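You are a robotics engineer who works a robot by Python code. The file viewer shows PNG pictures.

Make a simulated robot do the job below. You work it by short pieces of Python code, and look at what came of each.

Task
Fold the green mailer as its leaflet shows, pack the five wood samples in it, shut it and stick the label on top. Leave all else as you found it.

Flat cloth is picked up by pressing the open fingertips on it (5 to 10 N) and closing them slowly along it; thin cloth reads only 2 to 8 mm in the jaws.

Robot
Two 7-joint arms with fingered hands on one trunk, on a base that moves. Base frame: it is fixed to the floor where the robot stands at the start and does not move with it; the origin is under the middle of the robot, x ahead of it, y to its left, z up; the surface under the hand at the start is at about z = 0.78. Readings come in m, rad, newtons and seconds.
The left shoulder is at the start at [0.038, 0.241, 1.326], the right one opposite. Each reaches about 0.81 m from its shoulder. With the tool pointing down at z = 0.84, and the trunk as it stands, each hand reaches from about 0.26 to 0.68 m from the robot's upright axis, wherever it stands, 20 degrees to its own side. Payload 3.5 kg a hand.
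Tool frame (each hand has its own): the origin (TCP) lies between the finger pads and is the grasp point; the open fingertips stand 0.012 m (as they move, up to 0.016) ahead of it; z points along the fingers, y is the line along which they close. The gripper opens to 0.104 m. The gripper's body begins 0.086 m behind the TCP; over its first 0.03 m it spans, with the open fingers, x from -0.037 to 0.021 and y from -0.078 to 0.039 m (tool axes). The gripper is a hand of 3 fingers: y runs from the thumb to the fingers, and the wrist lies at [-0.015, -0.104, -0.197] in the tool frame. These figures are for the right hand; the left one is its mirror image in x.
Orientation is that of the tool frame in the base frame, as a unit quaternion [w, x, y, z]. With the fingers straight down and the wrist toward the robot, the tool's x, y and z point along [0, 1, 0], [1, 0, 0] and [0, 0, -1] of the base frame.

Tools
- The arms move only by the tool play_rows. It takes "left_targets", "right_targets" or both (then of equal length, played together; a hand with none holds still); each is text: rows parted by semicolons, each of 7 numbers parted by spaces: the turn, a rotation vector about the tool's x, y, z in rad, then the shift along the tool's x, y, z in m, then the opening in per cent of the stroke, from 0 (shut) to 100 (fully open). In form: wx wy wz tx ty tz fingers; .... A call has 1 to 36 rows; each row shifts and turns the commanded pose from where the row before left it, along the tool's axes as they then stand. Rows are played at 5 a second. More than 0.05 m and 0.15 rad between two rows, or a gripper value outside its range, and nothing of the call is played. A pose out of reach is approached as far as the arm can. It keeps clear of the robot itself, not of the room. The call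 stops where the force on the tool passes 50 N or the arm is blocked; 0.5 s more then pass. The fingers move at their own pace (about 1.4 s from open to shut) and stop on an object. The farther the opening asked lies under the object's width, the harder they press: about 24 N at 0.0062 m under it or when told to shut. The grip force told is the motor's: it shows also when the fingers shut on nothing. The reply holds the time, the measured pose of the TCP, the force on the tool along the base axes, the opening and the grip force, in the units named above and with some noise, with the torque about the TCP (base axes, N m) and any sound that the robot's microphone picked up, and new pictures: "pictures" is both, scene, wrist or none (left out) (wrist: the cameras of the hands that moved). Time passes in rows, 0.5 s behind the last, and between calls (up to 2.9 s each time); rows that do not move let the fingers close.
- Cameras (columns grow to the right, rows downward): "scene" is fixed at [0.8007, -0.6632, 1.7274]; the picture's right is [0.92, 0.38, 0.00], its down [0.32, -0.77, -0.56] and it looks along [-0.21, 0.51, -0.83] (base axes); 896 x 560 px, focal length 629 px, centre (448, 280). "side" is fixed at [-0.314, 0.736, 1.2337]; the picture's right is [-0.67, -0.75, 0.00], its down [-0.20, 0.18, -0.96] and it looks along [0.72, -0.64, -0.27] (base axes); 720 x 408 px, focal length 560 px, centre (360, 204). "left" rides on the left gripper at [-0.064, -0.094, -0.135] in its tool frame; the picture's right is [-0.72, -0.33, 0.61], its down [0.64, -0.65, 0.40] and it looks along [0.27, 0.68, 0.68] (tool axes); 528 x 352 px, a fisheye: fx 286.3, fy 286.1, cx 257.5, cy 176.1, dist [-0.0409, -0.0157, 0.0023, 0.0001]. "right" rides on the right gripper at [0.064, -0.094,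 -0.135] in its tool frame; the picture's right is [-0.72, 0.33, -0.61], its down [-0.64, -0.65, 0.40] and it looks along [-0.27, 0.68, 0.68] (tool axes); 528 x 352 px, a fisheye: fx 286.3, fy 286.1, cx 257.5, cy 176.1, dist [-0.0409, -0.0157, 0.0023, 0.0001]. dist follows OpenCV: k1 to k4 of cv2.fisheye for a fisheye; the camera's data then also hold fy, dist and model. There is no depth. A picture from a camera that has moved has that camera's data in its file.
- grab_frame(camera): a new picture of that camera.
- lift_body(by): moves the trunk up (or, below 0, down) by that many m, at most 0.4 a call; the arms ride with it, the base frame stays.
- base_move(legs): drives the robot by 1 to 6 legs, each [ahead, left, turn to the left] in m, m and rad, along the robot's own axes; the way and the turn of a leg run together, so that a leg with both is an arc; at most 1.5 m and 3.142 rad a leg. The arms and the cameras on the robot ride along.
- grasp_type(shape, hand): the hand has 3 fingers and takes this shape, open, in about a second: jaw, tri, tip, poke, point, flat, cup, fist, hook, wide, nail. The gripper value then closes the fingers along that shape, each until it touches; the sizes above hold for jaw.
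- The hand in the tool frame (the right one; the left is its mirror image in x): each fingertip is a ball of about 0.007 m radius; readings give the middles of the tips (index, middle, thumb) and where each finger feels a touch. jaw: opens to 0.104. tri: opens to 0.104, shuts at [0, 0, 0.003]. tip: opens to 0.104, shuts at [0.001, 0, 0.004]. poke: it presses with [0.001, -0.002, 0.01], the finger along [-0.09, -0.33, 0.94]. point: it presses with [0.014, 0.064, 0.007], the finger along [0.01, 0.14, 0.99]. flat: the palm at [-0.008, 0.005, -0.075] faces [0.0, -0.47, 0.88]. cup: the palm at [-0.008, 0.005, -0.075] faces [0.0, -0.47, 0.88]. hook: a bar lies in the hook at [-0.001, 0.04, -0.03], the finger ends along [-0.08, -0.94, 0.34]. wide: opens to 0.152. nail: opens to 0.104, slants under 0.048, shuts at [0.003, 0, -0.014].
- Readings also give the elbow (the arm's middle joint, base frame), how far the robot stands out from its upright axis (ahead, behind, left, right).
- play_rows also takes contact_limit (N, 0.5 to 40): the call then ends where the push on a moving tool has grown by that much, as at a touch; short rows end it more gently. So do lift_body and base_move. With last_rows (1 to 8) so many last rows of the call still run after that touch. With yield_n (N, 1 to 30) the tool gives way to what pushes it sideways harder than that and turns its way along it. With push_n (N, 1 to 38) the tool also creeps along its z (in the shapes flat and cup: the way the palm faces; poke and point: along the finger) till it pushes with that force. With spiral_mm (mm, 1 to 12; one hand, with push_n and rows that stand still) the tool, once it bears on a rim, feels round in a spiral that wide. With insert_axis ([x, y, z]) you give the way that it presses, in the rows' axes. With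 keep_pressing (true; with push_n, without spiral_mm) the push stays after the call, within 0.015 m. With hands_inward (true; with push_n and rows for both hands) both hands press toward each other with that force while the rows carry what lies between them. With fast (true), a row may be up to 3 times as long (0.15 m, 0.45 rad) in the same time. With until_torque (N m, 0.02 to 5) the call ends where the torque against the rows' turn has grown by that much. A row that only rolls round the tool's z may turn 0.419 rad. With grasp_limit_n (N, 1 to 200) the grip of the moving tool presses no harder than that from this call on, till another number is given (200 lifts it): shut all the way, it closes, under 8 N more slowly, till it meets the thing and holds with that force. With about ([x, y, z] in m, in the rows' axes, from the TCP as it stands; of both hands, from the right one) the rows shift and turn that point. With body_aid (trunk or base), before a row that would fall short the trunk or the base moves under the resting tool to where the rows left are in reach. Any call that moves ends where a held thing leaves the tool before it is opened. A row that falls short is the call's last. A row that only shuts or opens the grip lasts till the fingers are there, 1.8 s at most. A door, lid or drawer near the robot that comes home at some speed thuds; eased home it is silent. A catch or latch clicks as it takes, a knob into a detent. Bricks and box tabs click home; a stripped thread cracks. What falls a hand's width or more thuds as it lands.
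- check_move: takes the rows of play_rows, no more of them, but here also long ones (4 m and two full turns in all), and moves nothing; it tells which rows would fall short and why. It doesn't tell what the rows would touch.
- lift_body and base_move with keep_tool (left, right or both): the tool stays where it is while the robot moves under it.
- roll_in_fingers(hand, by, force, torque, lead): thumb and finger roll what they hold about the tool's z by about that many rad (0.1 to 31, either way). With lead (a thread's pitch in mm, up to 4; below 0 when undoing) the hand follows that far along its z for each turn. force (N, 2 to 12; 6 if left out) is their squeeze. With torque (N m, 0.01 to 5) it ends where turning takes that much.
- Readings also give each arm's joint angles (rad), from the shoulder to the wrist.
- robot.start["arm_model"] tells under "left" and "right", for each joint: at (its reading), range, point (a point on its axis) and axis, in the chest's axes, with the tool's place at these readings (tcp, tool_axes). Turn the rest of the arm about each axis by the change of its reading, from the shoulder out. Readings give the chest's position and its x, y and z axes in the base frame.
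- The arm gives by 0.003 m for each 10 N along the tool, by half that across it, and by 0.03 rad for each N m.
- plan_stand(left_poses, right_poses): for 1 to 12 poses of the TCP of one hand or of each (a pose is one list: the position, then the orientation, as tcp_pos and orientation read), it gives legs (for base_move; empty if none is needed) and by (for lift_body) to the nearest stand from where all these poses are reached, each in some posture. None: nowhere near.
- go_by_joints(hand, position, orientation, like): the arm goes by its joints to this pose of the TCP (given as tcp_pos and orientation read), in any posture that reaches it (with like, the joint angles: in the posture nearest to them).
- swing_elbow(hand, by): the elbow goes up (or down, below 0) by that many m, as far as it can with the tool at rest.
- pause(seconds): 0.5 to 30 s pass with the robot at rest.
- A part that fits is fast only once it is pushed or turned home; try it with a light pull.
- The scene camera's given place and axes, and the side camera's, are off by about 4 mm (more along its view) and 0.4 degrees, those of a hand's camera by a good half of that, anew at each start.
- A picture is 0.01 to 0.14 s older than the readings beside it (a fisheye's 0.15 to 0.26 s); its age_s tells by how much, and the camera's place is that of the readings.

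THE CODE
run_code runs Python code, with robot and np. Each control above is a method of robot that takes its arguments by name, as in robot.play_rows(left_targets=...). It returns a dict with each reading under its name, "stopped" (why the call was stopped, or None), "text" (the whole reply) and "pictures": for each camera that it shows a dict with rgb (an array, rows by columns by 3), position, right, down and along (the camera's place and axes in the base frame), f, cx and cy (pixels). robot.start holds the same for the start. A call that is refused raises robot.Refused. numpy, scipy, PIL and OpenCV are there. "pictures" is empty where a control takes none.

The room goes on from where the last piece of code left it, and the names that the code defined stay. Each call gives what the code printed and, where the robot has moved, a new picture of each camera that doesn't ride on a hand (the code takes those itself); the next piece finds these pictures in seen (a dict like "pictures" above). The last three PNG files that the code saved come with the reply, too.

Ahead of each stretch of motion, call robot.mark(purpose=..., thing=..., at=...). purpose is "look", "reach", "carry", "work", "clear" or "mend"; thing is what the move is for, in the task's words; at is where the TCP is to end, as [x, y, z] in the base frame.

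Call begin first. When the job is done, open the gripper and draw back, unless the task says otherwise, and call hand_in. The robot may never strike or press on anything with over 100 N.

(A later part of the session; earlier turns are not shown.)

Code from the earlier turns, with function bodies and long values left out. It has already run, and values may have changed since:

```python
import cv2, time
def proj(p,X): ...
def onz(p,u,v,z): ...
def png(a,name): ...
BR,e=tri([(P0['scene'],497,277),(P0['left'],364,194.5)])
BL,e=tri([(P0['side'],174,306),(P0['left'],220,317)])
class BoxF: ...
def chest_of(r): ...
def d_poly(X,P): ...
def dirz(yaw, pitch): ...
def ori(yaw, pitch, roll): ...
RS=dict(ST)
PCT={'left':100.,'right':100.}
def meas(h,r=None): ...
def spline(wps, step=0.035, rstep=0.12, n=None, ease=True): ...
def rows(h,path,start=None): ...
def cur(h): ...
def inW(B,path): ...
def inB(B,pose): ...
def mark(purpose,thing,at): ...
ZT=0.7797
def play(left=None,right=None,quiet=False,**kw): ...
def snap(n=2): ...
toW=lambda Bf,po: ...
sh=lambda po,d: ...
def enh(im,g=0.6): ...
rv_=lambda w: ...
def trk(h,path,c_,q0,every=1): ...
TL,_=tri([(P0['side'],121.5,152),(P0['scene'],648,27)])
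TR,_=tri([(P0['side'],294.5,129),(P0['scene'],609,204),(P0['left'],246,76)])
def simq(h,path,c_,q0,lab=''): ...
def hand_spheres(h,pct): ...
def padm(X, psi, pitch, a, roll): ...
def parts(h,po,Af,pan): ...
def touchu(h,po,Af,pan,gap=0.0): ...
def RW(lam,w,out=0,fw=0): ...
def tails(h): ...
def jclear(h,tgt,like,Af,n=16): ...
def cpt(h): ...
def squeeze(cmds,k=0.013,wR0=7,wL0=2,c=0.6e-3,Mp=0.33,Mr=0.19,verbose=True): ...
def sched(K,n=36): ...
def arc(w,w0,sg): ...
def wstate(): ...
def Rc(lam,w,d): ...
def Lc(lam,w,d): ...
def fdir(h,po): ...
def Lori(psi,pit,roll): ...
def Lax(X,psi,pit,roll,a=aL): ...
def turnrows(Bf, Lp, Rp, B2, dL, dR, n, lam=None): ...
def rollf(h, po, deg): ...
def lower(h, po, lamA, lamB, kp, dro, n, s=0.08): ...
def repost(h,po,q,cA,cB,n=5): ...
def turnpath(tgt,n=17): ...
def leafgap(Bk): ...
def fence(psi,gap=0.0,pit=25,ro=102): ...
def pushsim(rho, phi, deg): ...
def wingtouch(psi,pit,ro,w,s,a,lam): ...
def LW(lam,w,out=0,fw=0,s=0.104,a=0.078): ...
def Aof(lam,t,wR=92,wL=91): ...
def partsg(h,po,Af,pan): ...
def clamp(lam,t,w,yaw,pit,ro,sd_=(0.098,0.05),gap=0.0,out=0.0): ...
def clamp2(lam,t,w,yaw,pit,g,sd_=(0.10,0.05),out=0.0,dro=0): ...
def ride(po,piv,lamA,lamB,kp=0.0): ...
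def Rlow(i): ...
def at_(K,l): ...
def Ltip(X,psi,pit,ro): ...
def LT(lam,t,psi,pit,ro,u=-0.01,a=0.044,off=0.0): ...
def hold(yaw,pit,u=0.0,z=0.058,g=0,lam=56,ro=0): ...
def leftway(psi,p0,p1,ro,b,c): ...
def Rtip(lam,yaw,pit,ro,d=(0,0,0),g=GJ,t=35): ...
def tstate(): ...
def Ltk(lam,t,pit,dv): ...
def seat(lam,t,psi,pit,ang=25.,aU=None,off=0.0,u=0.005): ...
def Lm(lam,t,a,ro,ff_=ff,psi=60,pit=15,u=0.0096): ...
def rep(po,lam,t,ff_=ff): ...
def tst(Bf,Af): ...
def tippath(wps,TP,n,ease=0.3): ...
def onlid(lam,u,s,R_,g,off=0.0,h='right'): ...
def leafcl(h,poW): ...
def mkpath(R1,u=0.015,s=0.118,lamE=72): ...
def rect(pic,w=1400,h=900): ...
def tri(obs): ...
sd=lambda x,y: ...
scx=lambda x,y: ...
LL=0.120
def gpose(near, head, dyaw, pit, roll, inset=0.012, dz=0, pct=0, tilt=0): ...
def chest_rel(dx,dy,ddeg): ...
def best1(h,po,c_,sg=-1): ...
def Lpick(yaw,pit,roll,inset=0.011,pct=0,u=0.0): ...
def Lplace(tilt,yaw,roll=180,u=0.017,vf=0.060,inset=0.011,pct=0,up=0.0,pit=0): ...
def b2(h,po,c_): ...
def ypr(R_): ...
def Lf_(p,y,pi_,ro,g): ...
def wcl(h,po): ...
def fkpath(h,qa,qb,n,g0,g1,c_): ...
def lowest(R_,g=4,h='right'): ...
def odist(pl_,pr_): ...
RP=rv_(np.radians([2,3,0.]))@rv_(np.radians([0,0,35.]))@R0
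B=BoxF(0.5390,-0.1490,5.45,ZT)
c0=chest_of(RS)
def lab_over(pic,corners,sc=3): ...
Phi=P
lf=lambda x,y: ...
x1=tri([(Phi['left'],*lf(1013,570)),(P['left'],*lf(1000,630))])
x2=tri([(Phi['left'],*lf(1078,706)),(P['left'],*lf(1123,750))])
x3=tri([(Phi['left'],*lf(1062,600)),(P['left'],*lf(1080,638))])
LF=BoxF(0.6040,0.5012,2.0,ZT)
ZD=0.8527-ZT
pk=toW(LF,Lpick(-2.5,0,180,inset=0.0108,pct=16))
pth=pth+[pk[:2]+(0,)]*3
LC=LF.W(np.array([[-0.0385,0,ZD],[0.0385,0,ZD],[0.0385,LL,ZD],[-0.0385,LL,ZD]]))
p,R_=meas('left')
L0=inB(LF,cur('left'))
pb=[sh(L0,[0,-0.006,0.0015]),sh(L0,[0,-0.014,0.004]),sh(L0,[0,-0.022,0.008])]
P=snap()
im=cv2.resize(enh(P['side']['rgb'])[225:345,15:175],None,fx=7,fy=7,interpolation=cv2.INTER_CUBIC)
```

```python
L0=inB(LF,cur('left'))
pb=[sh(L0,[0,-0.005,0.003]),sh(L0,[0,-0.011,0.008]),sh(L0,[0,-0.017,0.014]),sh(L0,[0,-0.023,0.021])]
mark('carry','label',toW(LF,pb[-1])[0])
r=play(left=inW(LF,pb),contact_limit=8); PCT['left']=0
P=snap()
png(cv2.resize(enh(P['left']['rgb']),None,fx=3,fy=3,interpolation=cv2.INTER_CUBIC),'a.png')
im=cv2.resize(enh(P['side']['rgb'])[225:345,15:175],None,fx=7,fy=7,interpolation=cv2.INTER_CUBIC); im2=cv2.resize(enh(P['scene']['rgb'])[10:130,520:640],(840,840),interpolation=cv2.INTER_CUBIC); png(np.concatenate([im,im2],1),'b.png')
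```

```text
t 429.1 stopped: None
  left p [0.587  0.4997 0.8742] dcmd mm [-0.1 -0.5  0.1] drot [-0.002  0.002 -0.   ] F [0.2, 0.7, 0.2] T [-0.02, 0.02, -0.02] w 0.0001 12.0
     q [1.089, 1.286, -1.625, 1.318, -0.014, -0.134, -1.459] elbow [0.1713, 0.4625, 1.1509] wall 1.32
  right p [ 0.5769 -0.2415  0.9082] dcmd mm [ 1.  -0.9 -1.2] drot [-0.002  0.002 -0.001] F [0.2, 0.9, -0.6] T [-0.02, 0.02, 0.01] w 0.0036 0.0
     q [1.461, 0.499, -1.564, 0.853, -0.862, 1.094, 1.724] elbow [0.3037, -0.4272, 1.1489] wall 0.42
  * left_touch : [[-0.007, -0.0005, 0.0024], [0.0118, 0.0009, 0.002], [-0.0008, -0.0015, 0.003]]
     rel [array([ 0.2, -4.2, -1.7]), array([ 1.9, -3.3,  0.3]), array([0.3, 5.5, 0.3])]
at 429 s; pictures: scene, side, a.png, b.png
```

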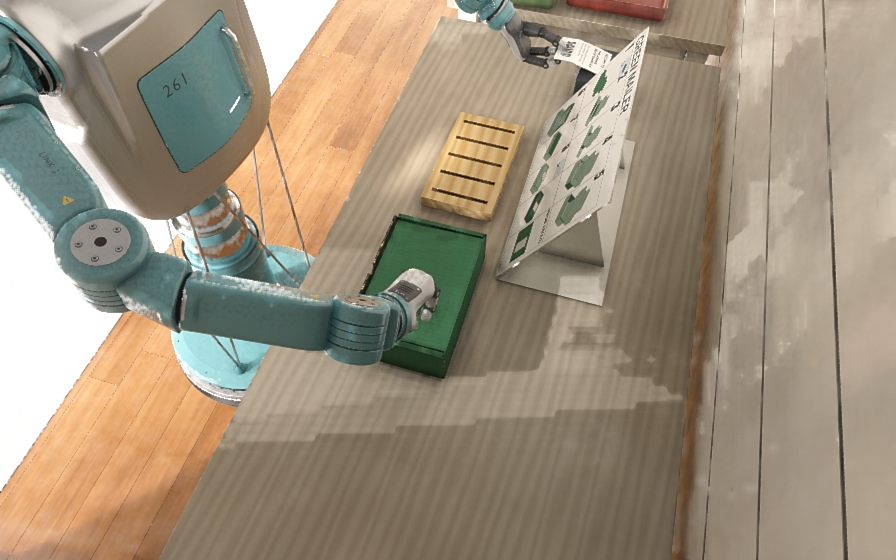

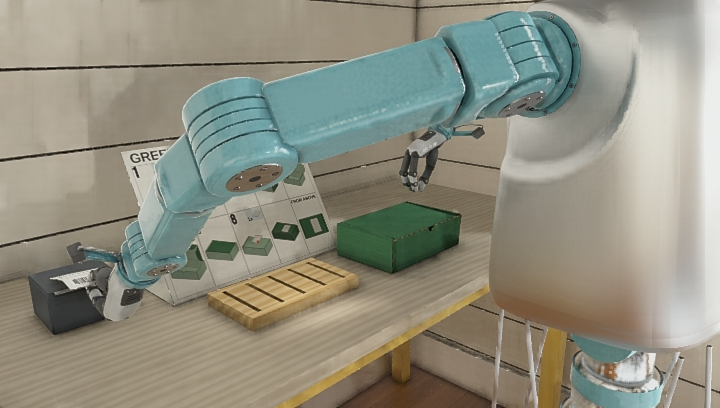

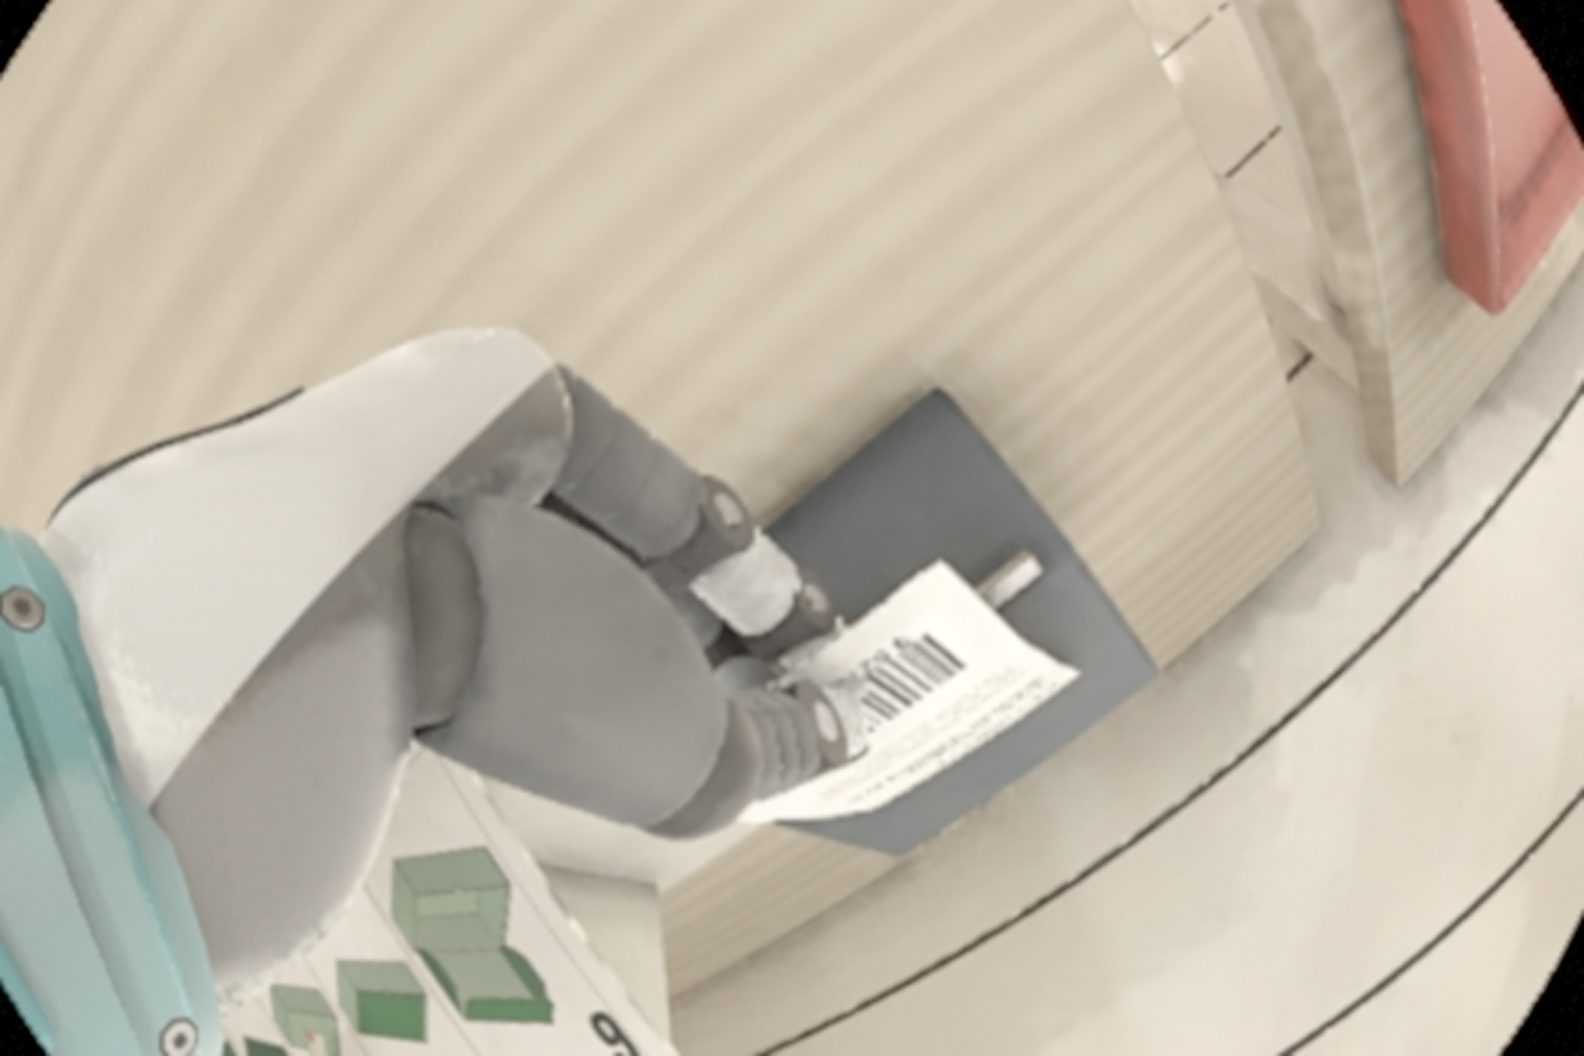

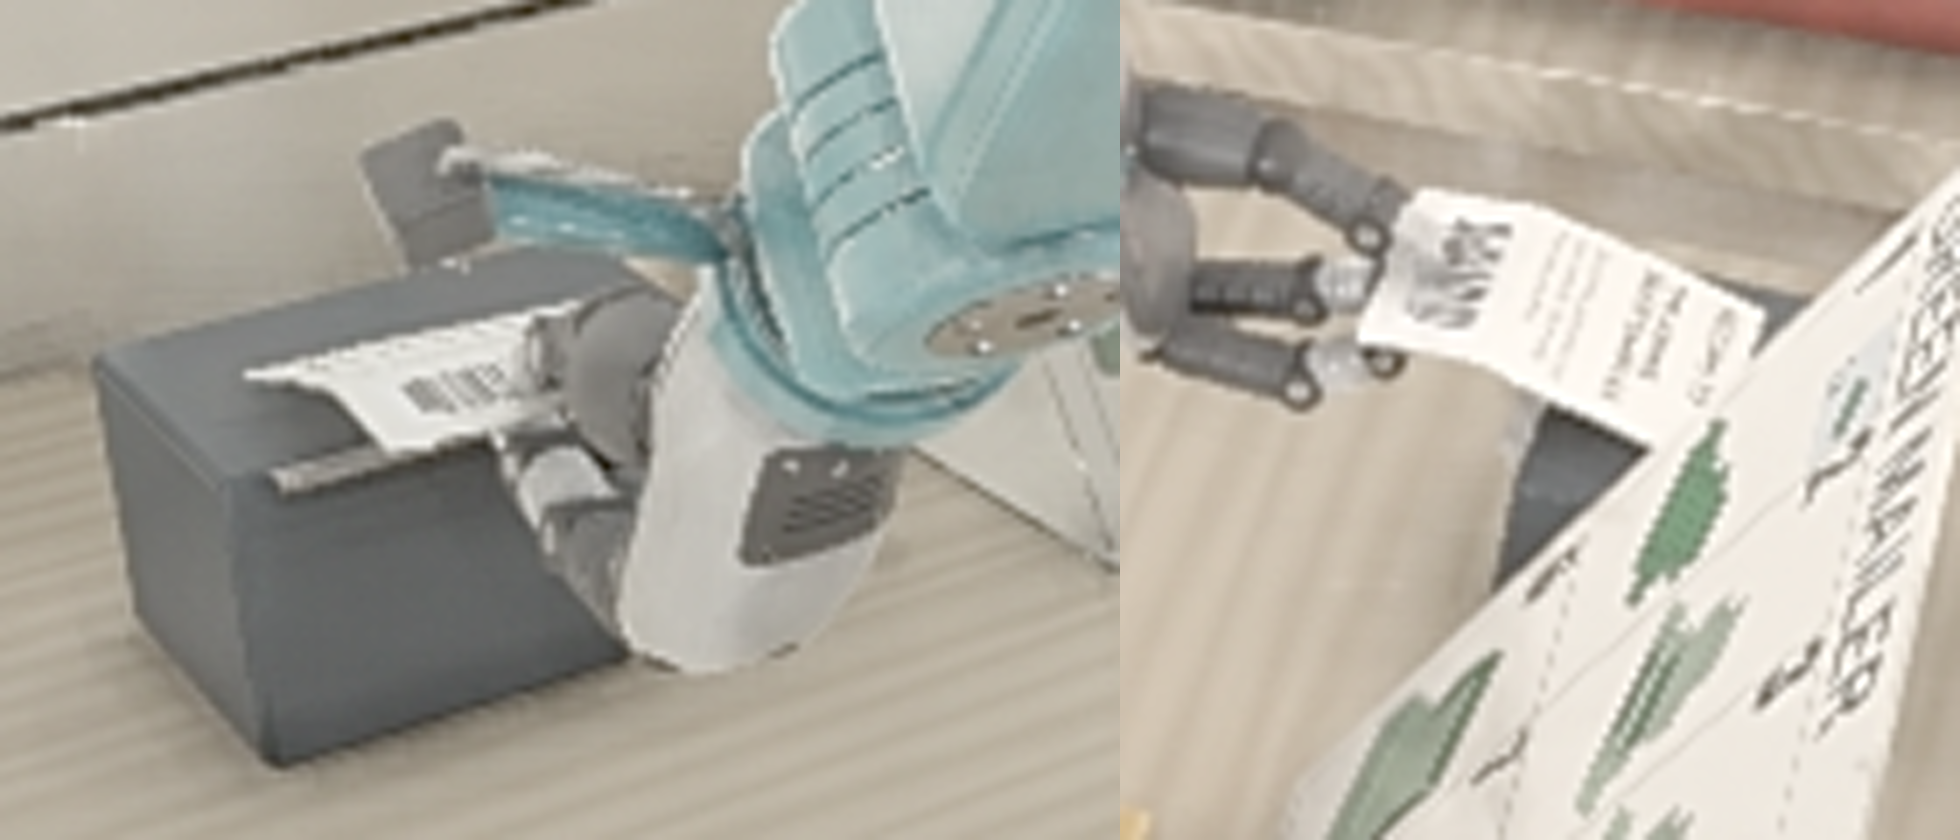

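```python
qL=np.array(RS['left_joint angles']); c0=chest_of(RS); L0=cur('left')
def Lb(u,v,z,pit,yaw=-2.5,g=0):
    R_=rv_(np.array([-np.radians(pit),0,0]))@ori(yaw,0,180); return (np.array([u,v,z]),R_,g)
for pit,z in [(0,0.175),(10,0.175)]:
    ab=toW(B,Lb(0.017,-0.052,z,pit))
    wps=[L0,Lf_([0.545,0.492,0.915],-5,0,180,0),Lf_([0.485,0.40,0.955],-10,1,180,0),Lf_([0.475,0.12,0.965],-9,pit*0.6,180,0),ab]
    pC=spline(wps,step=0.042); q=trk('left',pC,c0,qL,4)
    for pit2,z2 in [(0,0.125),(10,0.12),(20,0.115)]: simq('left',spline([ab,toW(B,Lb(0.017,-0.052,z2,pit2))],step=0.02),c0,q,'down %d'%pit2)
    far=[x[0]+0.115*x[1][:,2]+[0,0,dz] for x in pC for dz in (0,-0.05)]
    print('leaf',d_poly(np.array(far),np.array([TL,TR,BR,BL])).min(),len(pC))
print(robot.check_move(left_targets=rows('left',pC))['text'].split('\n')[0])
print(min(odist(x,cur('right')) for x in pC))
```

```text
0 [ 1.14  1.37 -1.67  1.46  0.03 -0.2  -1.49] e 0.0001 m 0.90 body 0.32 [0.15 0.47 1.17]
   4 [ 1.21  1.61 -1.69  2.02  0.13 -0.6  -1.55] e 0.0000 m 0.49 body 0.29 [0.09 0.49 1.2 ]
   8 [ 1.22  1.35 -1.68  2.36  0.1  -1.21 -1.44] e 0.0001 m 0.15 body 0.15 [0.16 0.47 1.17]
   12 [ 1.2   0.69 -1.65  2.3   0.13 -1.79 -1.35] e 0.0000 m 0.21 body 0.06 [0.29 0.34 1.09]
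   16 [ 1.2   0.17 -1.63  1.93  0.17 -1.92 -1.35] e 0.0000 m 0.09 body 0.07 [0.33 0.19 1.07]
   20 [ 1.19 -0.18 -1.62  1.49  0.18 -1.82 -1.39] e 0.0000 m 0.19 body 0.09 [0.31 0.09 1.07]
   21 [ 1.19 -0.26 -1.62  1.37  0.18 -1.77 -1.4 ] e 0.0000 m 0.14 body 0.08 [0.31 0.07 1.08]
   down 0 n 3 err 0.000 marg 0.13 body 0.07 wall 0.91 dq 0.05 |q6| 1.67 [ 1.12 -0.28 -1.69  1.25  0.13 -1.67 -1.35] elb z 1.06
   down 10 n 4 err 0.000 marg 0.14 body 0.08 wall 0.91 dq 0.04 |q6| 1.66 [ 1.13 -0.26 -1.58  1.26  0.27 -1.66 -1.44] elb z 1.06
   down 20 n 4 err 0.000 marg 0.15 body 0.08 wall 0.91 dq 0.07 |q6| 1.65 [ 1.14 -0.25 -1.47  1.23  0.41 -1.65 -1.54] elb z 1.07
leaf 0.06177614003347856 22
   0 [ 1.14  1.37 -1.67  1.46  0.03 -0.2  -1.49] e 0.0001 m 0.90 body 0.32 [0.15 0.47 1.17]
   4 [ 1.21  1.61 -1.69  2.02  0.13 -0.6  -1.55] e 0.0000 m 0.49 body 0.29 [0.09 0.49 1.2 ]
   8 [ 1.24  1.36 -1.67  2.36  0.18 -1.2  -1.48] e 0.0001 m 0.15 body 0.16 [0.16 0.47 1.17]
   12 [ 1.26  0.7  -1.62  2.3   0.31 -1.77 -1.36] e 0.0000 m 0.21 body 0.07 [0.3  0.34 1.11]
   16 [ 1.26  0.18 -1.58  1.93  0.38 -1.89 -1.35] e 0.0000 m 0.12 body 0.09 [0.34 0.2  1.09]
   20 [ 1.26 -0.17 -1.57  1.49  0.4  -1.79 -1.4 ] e 0.0000 m 0.21 body 0.10 [0.32 0.09 1.09]
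   21 [ 1.27 -0.25 -1.56  1.37  0.41 -1.75 -1.42] e 0.0000 m 0.15 body 0.09 [0.32 0.07 1.1 ]
   down 0 n 3 err 0.000 marg 0.12 body 0.08 wall 0.91 dq 0.08 |q6| 1.66 [ 1.17 -0.28 -1.75  1.25  0.21 -1.66 -1.29] elb z 1.07
   down 10 n 4 err 0.000 marg 0.14 body 0.08 wall 0.91 dq 0.03 |q6| 1.64 [ 1.18 -0.26 -1.64  1.26  0.35 -1.64 -1.38] elb z 1.07
   down 20 n 4 err 0.000 marg 0.15 body 0.09 wall 0.91 dq 0.04 |q6| 1.63 [ 1.19 -0.25 -1.54  1.23  0.49 -1.63 -1.49] elb z 1.08
leaf 0.06035247035928596 22
every row is in reach
0.06274413445362163
at 429 s; pictures: scene, side
```

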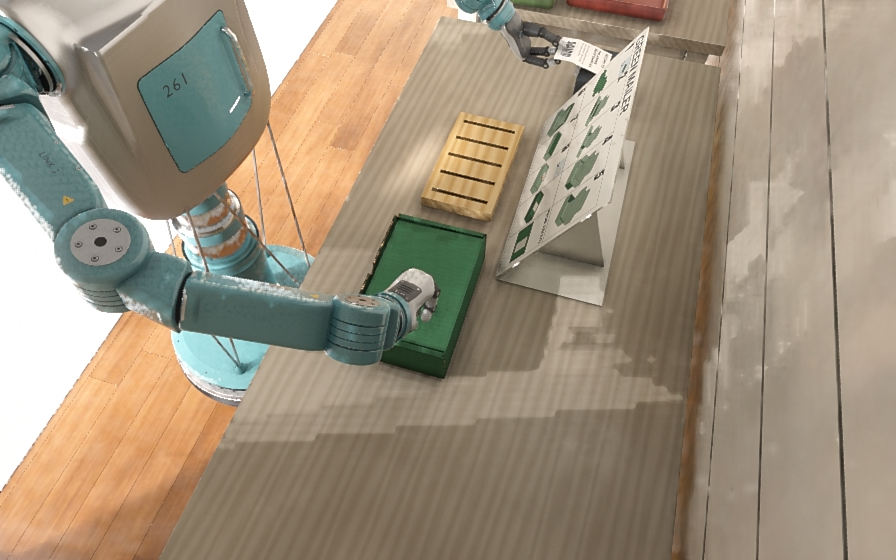

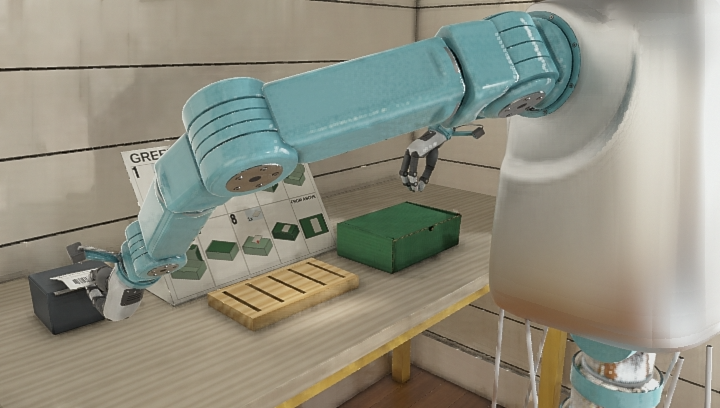

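```python
RB=inB(B,cur('right')); N,C,r_=hand_spheres('right',4); X=RB[0]+C@RB[1].T; k=(X[:,2]<0.195)&(X[:,1]>-0.07); i=np.argmin((X[:,0]-r_)[k]); print('right hand min u',(X[:,0]-r_)[k].min(),np.array(N)[k][i],X[k][i])
U0=0.010 if (X[:,0]-r_)[k].min()>0.062 else (X[:,0]-r_)[k].min()-0.053
abB=Lb(U0,-0.054,0.178,3); ab=toW(B,abB); print(U0)
wps=[L0,Lf_([0.545,0.492,0.915],-5,0,180,0),Lf_([0.487,0.40,0.955],-6,1,180,0),Lf_([0.48,0.12,0.966],2,2,180,0),ab]
pC=spline(wps,step=0.042); q=simq('left',pC,c0,qL)
print(robot.check_move(left_targets=rows('left',pC))['text'].split('\n')[0])
mark('carry','label',ab[0])
r=play(left=pC); PCT['left']=0
P=snap()
def four(P):
    a=cv2.resize(enh(P['left']['rgb']),None,fx=1.7,fy=1.7,interpolation=cv2.INTER_CUBIC)[:598,:897]; b=cv2.resize(enh(P['right']['rgb']),None,fx=1.7,fy=1.7,interpolation=cv2.INTER_CUBIC)[:598,:897]
    c=cv2.resize(enh(P['side']['rgb'])[140:280,290:500],(897,598),interpolation=cv2.INTER_CUBIC); d=cv2.resize(enh(P['scene']['rgb'])[190:390,260:560],(897,598),interpolation=cv2.INTER_CUBIC)
    png(np.concatenate([np.concatenate([a,b],1),np.concatenate([c,d],1)],0),'a.png')
four(P)
```

```text
right hand min u 0.05357333364748817 mid1 [0.0636 0.0456 0.1725]
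0.0005733336474881695
    n 21 err 0.000 marg 0.11 body 0.07 wall 0.93 dq 0.17 |q6| 0.20 [ 1.2  -0.2  -1.59  1.47  0.23 -1.81 -1.41] elb z 1.08
every row is in reach
t 433.8 stopped: None
  left p [ 0.4861 -0.1545  0.958 ] dcmd mm [0.8 0.2 0.3] drot [ 0.001  0.004 -0.001] F [0.5, -0.3, 0.5] T [-0.02, 0.0, 0.01] w 0.0002 11.9
     q [1.197, -0.199, -1.58, 1.47, 0.223, -1.813, -1.417] elbow [0.3153, 0.085, 1.072] wall 0.93
  right p [ 0.5769 -0.2413  0.9083] dcmd mm [ 1.  -0.7 -1.1] drot [-0.002  0.002 -0.001] F [0.5, 0.2, -0.4] T [0.03, -0.02, 0.01] w 0.0036 0.1
     q [1.461, 0.497, -1.564, 0.853, -0.862, 1.094, 1.724] elbow [0.3037, -0.4272, 1.1489] wall 0.42
  * left_touch : [[-0.0067, -0.0005, 0.0031], [0.011, -0.0009, 0.0026], [-0.0013, -0.0019, 0.0029]]
     rel [array([ 0.5, -4.2, -1. ]), array([ 0.2, -4.8,  1.1]), array([-0.2,  5.1,  0.2])]
at 434 s; pictures: scene, side, a.png
```

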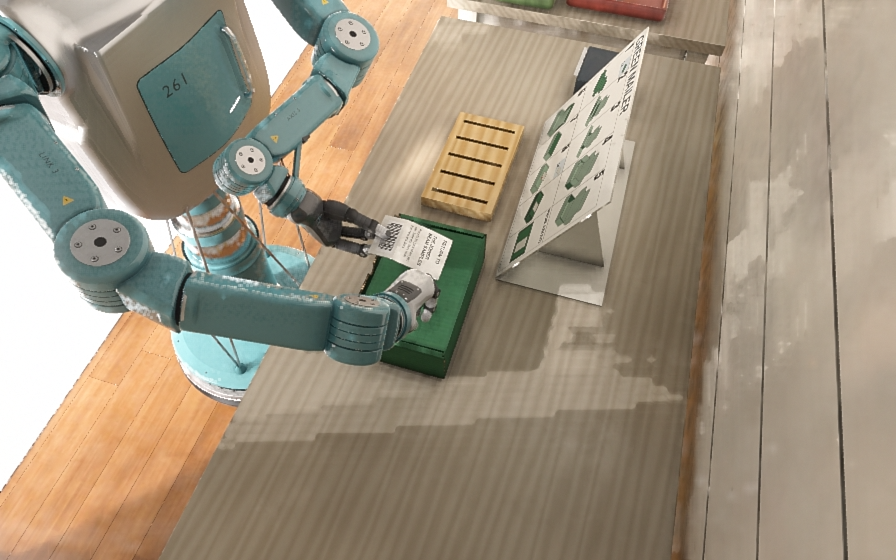

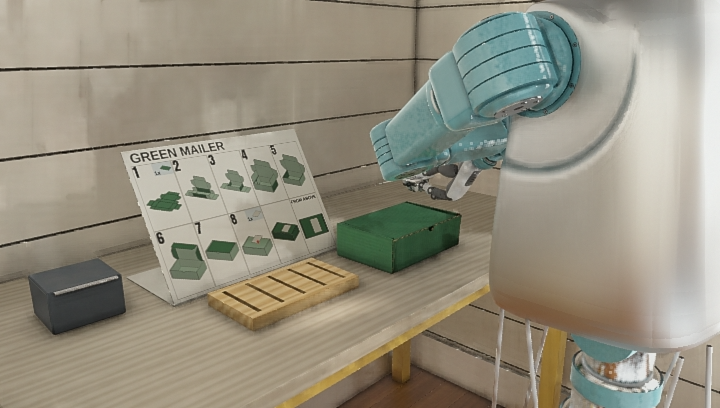

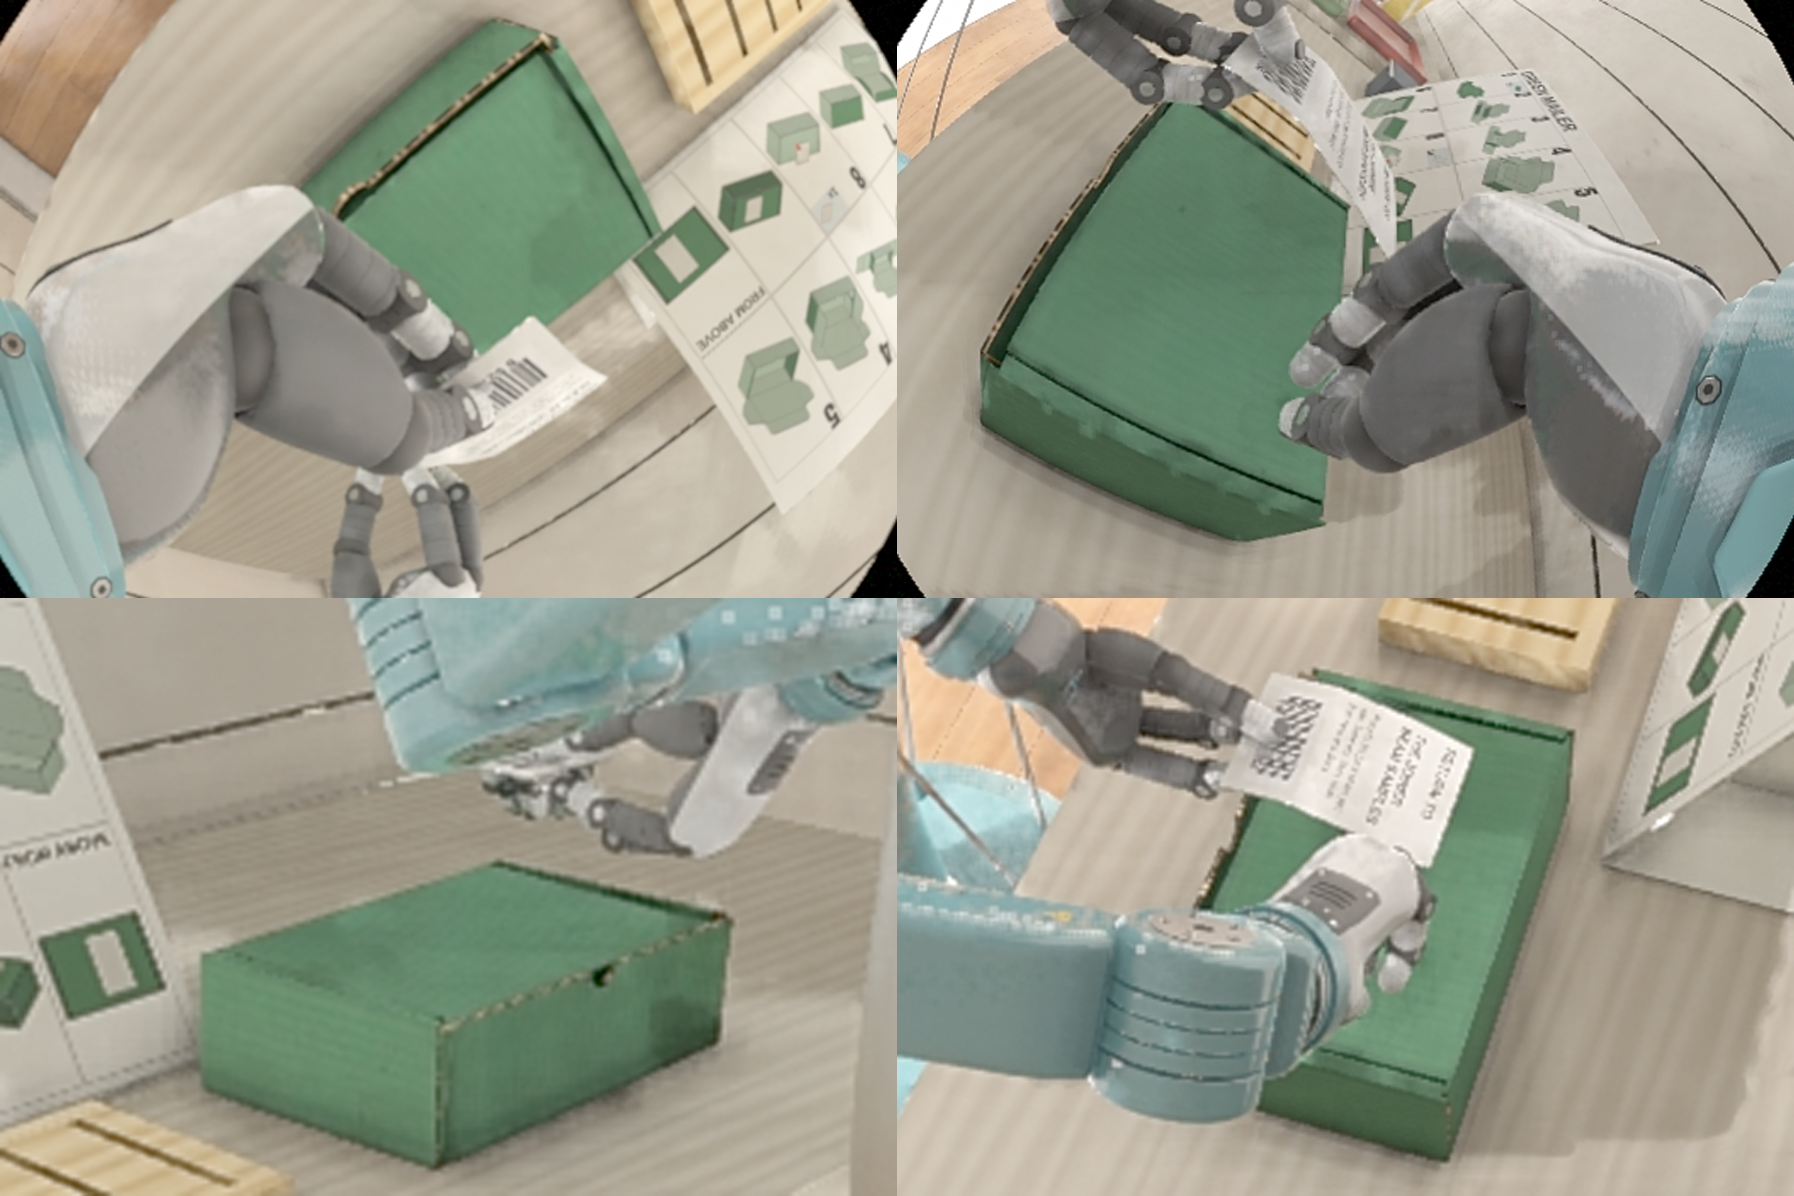

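```python
def crop(pic,x0,y0,w,h,sc): return cv2.resize(pic['rgb'][y0:y0+h,x0:x0+w],None,fx=sc,fy=sc,interpolation=cv2.INTER_CUBIC)
Pa=snap(4)
png(np.concatenate([crop(Pa['left'],240,170,130,130,6),crop(Pa['right'],180,10,130,156,5)[:780,:650],crop(Pa['scene'],362,200,100,100,7.8)],1),'a.png')
print(crop(Pa['right'],180,10,130,156,5).shape)
```

```text
(780, 650, 3)
at 434 s; pictures: none, as the robot has not moved
```

View a.png

```text
The path a.png is not an absolute path, it should start with `/`. Maybe you meant /a.png?
```

```python
png(crop(Pa['left'],240,170,130,130,6),'a.png'); png(crop(Pa['right'],180,10,130,156,5),'b.png'); png(crop(Pa['scene'],362,200,100,100,8),'c.png')
```

```text
at 434 s; pictures: a.png, b.png, c.png
```

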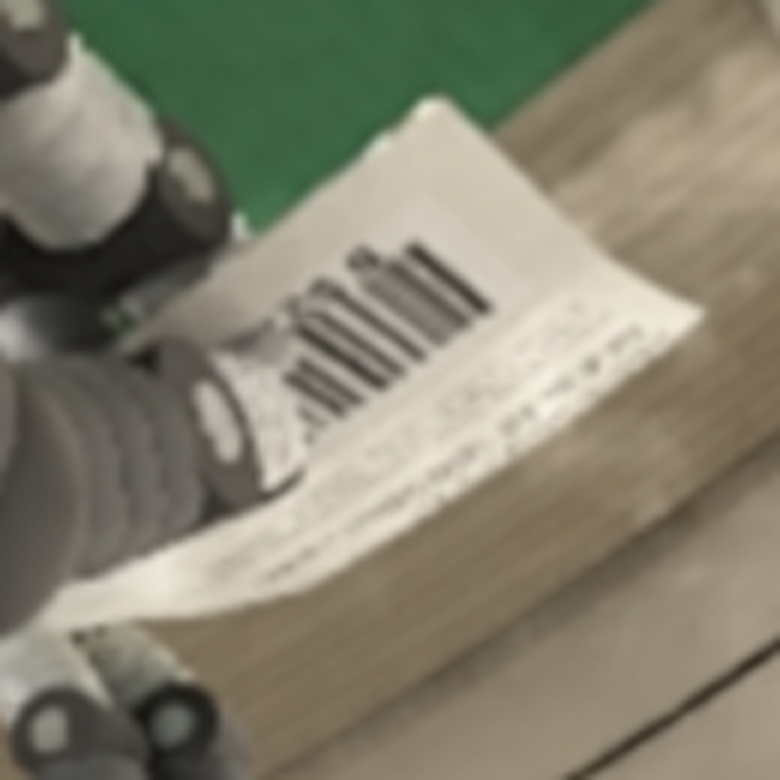

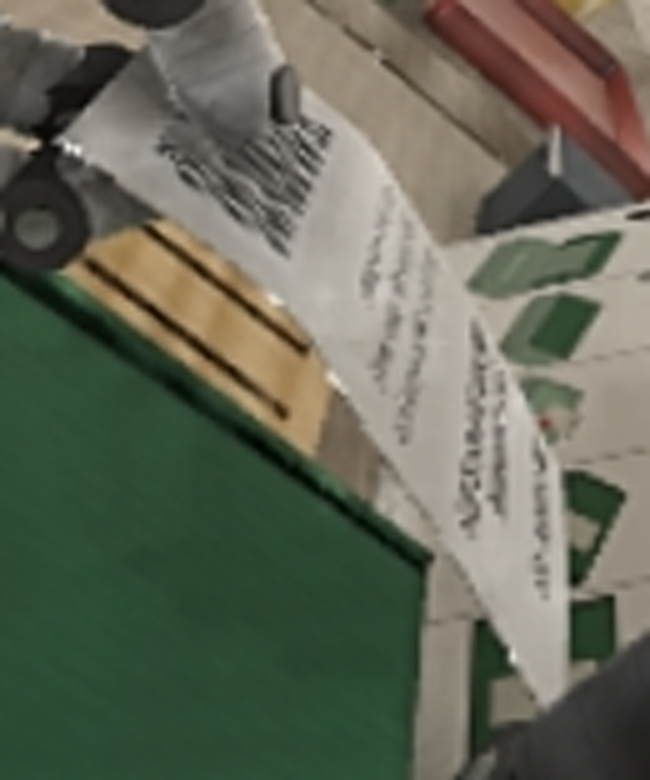

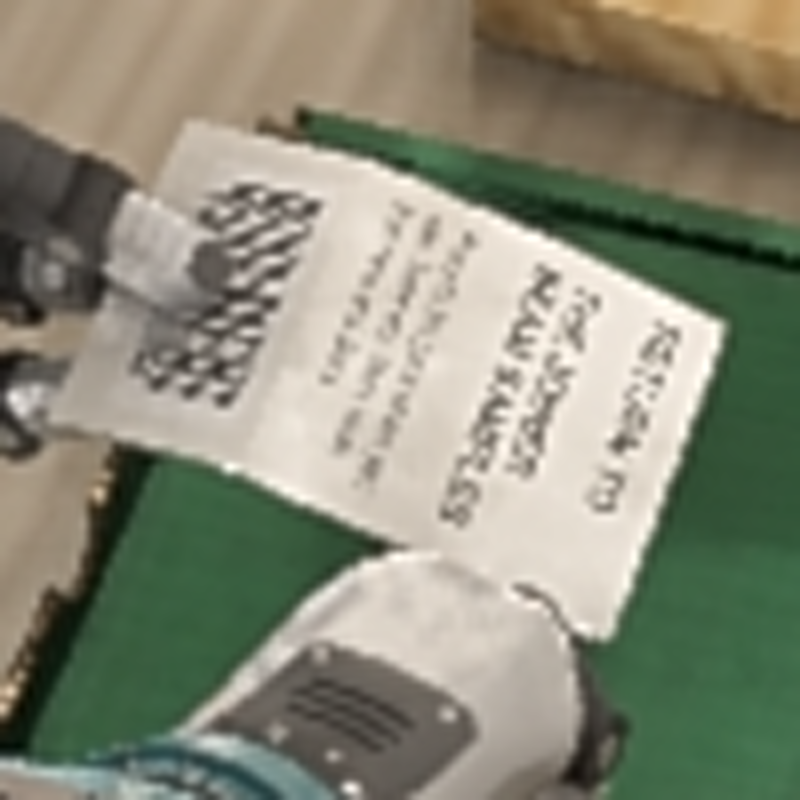

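```python
cl=lambda x,y:(Pa['left'],240+(x+0.5)/6-0.5,170+(y+0.5)/6-0.5); cr=lambda x,y:(Pa['right'],180+(x+0.5)/5-0.5,10+(y+0.5)/5-0.5); cs=lambda x,y:(Pa['scene'],362+(x+0.5)/8-0.5,200+(y+0.5)/8-0.5)
obs={'NL':[cl(437,92),cs(190,118)],'NR':[cr(55,140),cs(45,425)],'KL':[cl(597,252),cr(378,150),cs(382,163)],'KR':[cr(280,302),cs(240,472)],'FL':[cl(708,313),cr(560,465),cs(728,322)],'FR':[cl(305,592),cr(568,740),cs(612,645)]}
LP={}
for k,o in obs.items():
    X,e=tri(o); LP[k]=B.B(X); print(k,LP[k].round(4),e)
print('TCP',inB(B,meas('left'))[0], 'cmd',inB(B,cur('left'))[0])
for a,b in [('NL','KL'),('KL','FL'),('NR','KR'),('KR','FR'),('NL','NR'),('FL','FR')]:
    d=LP[b]-LP[a]; print(a,b,'len %.4f yaw %.1f pitch %.1f'%(np.linalg.norm(d),np.degrees(np.arctan2(d[0],d[1])),np.degrees(-np.arcsin(d[2]/np.linalg.norm(d)))))
def outl(pic,Bf,sc,box):
    im=cv2.resize(enh(pic['rgb']),None,fx=sc,fy=sc,interpolation=cv2.INTER_CUBIC)
    Q=Bf.W(np.array([[-0.113,-0.0765,0.075],[0.113,-0.0765,0.075],[0.113,0.080,0.078],[-0.113,0.080,0.078]]))
    for i in range(4):
        uv=(proj(pic,np.linspace(Q[i],Q[(i+1)%4],20))+0.5)*sc-0.5; cv2.polylines(im,[np.int32(uv*8)],False,(255,255,0),1,cv2.LINE_AA,3)
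    return im[box[1]*sc:box[3]*sc,box[0]*sc:box[2]*sc]
png(outl(Pa['right'],B,3,(30,30,300,330)),'a.png'); png(outl(Pa['scene'],B,5,(340,200,500,390)),'b.png'); png(outl(Pa['left'],B,4,(170,0,400,220)),'c.png')
```

```text
NL [-0.039  -0.0645  0.1804] [array([-2.,  0.]), array([ 0.5, -0.5])]
NR [ 0.0387 -0.0649  0.1781] [array([-0.8, -1.8]), array([0.7, 0.5])]
KL [-0.0386 -0.0233  0.1789] [array([-1.2, -0. ]), array([-0.7, -2.5]), array([1.4, 0.6])]
KR [ 0.0362 -0.0286  0.1765] [array([0.3, 1.1]), array([-0.3, -0.4])]
FL [-0.0392  0.0459  0.1555] [array([-2. , -0.7]), array([ 0.8, -1.4]), array([ 0.8, -0. ])]
FR [0.0384 0.0462 0.1541] [array([-1.8, -0.5]), array([ 0.8, -0.8]), array([ 0.7, -0.4])]
TCP [ 0.0005 -0.0532  0.1783] cmd [ 0.0006 -0.054   0.178 ]
NL KL len 0.0411 yaw 0.6 pitch 2.0
KL FL len 0.0731 yaw -0.5 pitch 18.7
NR KR len 0.0364 yaw -4.0 pitch 2.4
KR FR len 0.0782 yaw 1.7 pitch 16.7
NL NR len 0.0777 yaw 90.3 pitch 1.7
FL FR len 0.0776 yaw 89.7 pitch 1.1
at 434 s; pictures: a.png, b.png, c.png
```

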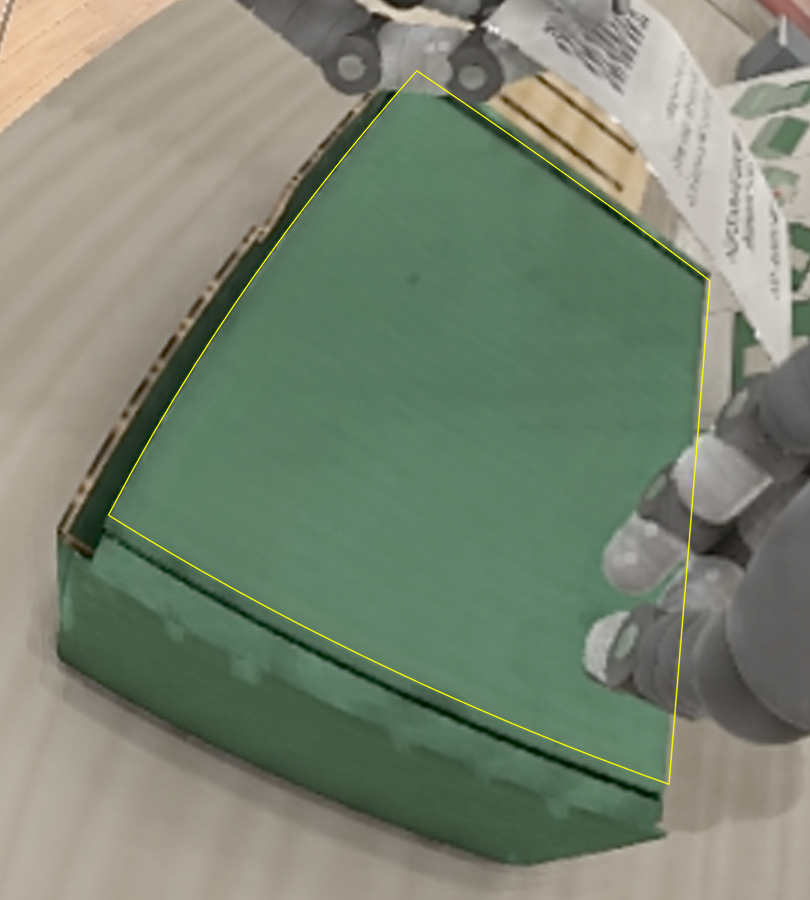

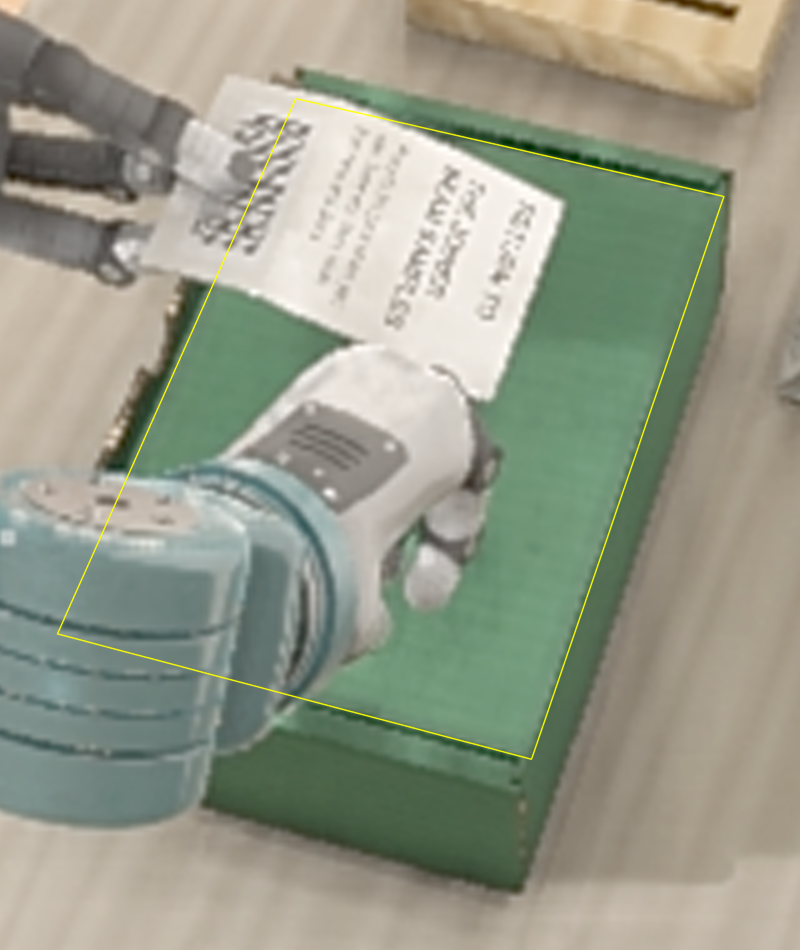

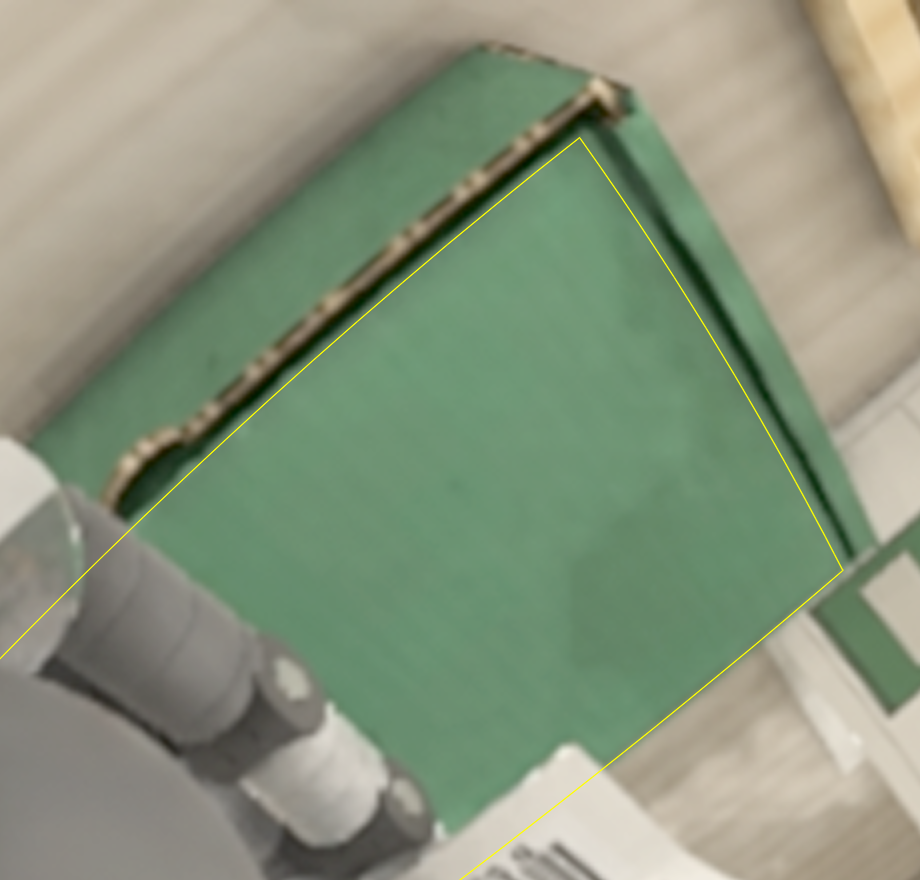

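```python
qL=np.array(RS['left_joint angles']); qR=np.array(RS['right_joint angles']); c0=chest_of(RS); LB=inB(B,cur('left')); RB=inB(B,cur('right'))
SEG=0.0383; VF=0.0565; ZLID=0.0775
def Lpin(u,v,h,p,g=0):
    R_=rv_(np.array([-np.radians(p),0,0]))@ori(-2.5,0,180); return (np.array([u,v,ZLID+h])-0.0035*R_[:,2],R_,g)
def labpts(po,p):
    o=po[0]+0.0035*po[1][:,2]; K=o+0.0235*dirz(0,p-1); hK=K[2]-ZLID; a=min(p+14,np.degrees(np.arcsin(min(1,max(hK,0)/(2*SEG))))); return [o-0.015*dirz(0,p-1),K,K+SEG*dirz(0,a),K+2*SEG*dirz(0,a)]
keyL=[(0.008,-0.041,0.080,9),(0.017,-0.0335,0.058,15),(0.0175,-0.0315,0.0475,18.5),(0.0175,-0.0355,0.039,24),(0.0175,-0.0365,0.032,30)]
wl=[LB]+[Lpin(*k) for k in keyL]
for w,k in zip(wl[1:],keyL): print(k,'far',labpts(w,k[3])[-1].round(4),wcl('left',toW(B,w)),'other %.3f'%odist(w,RB))
print('open',wcl('left',toW(B,wl[-1][:2]+(10,))))
pbL=tippath(wl,np.array([0,0,0.0035]),10); q=simq('left',inW(B,pbL),c0,qL,'lay')
n_,lo=lowest(RP); N,C,r_=hand_spheres('right',4); X=C@RP.T
for nm in('idx3','mid3','th3'):
    k=np.array(N)==nm; i=np.argmin((X[:,2]-r_)[k]); print(nm,(X[k][i]-[0,0,r_[k][i]]).round(4))
hov=(np.array([0.0175,0.042,ZLID+0.0135+0.022]),RP,4); prs=(np.array([0.0175,0.042,ZLID+0.0135]),RP,4)
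pbR=[RB]*4+spline([RB,(np.array([0.06,0.04,0.124]),RP,4),hov],n=6)
print([round(odist(a,b),3) for a,b in zip(pbL,pbR)],round(odist(pbL[-1],prs),3)); simq('right',inW(B,pbR+[prs]),c0,qR,'right')
for a,b in zip(pbL,pbR):
    p_=np.degrees(-np.arcsin(a[1][2,2])); Lp=labpts(a,p_); Y=b[0]+X; d=min((d_poly(Y,np.array([Lp[i]-[0.039,0,0],Lp[i]+[0.039,0,0],Lp[i+1]+[0.039,0,0],Lp[i+1]-[0.039,0,0]]))-r_).min() for i in range(3)); print('%.3f'%d,Lp[-1].round(3),end=' | ')
print(); print(robot.check_move(left_targets=rows('left',inW(B,pbL+[pbL[-1]])),right_targets=rows('right',inW(B,pbR+[prs])))['text'].split('\n')[0])
```

```text
(0.008, -0.041, 0.08, 9) far [0.008  0.0528 0.1243] box 36 table 115 leaf 210 other 0.065
(0.017, -0.0335, 0.058, 15) far [0.017  0.0563 0.0927] box 19 table 98 leaf 199 other 0.060
(0.0175, -0.0315, 0.0475, 18.5) far [0.0175 0.056  0.0775] box 12 table 91 leaf 194 other 0.062
(0.0175, -0.0355, 0.039, 24) far [0.0175 0.0567 0.0775] box 8 table 87 leaf 194 other 0.066
(0.0175, -0.0365, 0.032, 30) far [0.0175 0.0578 0.0775] box 7 table 86 leaf 192 other 0.069
open box 5 table 83 leaf 192
   lay n 10 err 0.000 marg 0.13 body 0.08 wall 0.91 dq 0.06 |q6| 1.62 [ 1.17 -0.28 -1.36  1.11  0.56 -1.62 -1.68] elb z 1.08
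idx3 [-0.0123 -0.0031 -0.012 ]
mid3 [-0.0085  0.0134 -0.0117]
th3 [ 0.011  -0.0021 -0.0135]
[np.float64(0.071), np.float64(0.068), np.float64(0.066), np.float64(0.064), np.float64(0.059), np.float64(0.054), np.float64(0.05), np.float64(0.05), np.float64(0.054), np.float64(0.052)] 0.051
   right n 11 err 0.000 marg 0.69 body 0.19 wall 0.42 dq 0.07 |q6| 0.99 [ 1.4   0.3  -1.58  0.73 -0.88  0.99  1.74] elb z 1.13
0.020 [0.002 0.048 0.148] | 0.020 [0.004 0.05  0.14 ] | 0.020 [0.007 0.052 0.13 ] | 0.019 [0.01  0.054 0.119] | 0.014 [0.014 0.055 0.106] | 0.008 [0.017 0.056 0.094] | 0.015 [0.017 0.056 0.081] | 0.017 [0.018 0.057 0.078] | 0.017 [0.018 0.057 0.078] | 0.016 [0.018 0.058 0.078] | 
every row is in reach
at 434 s; pictures: scene, side
```

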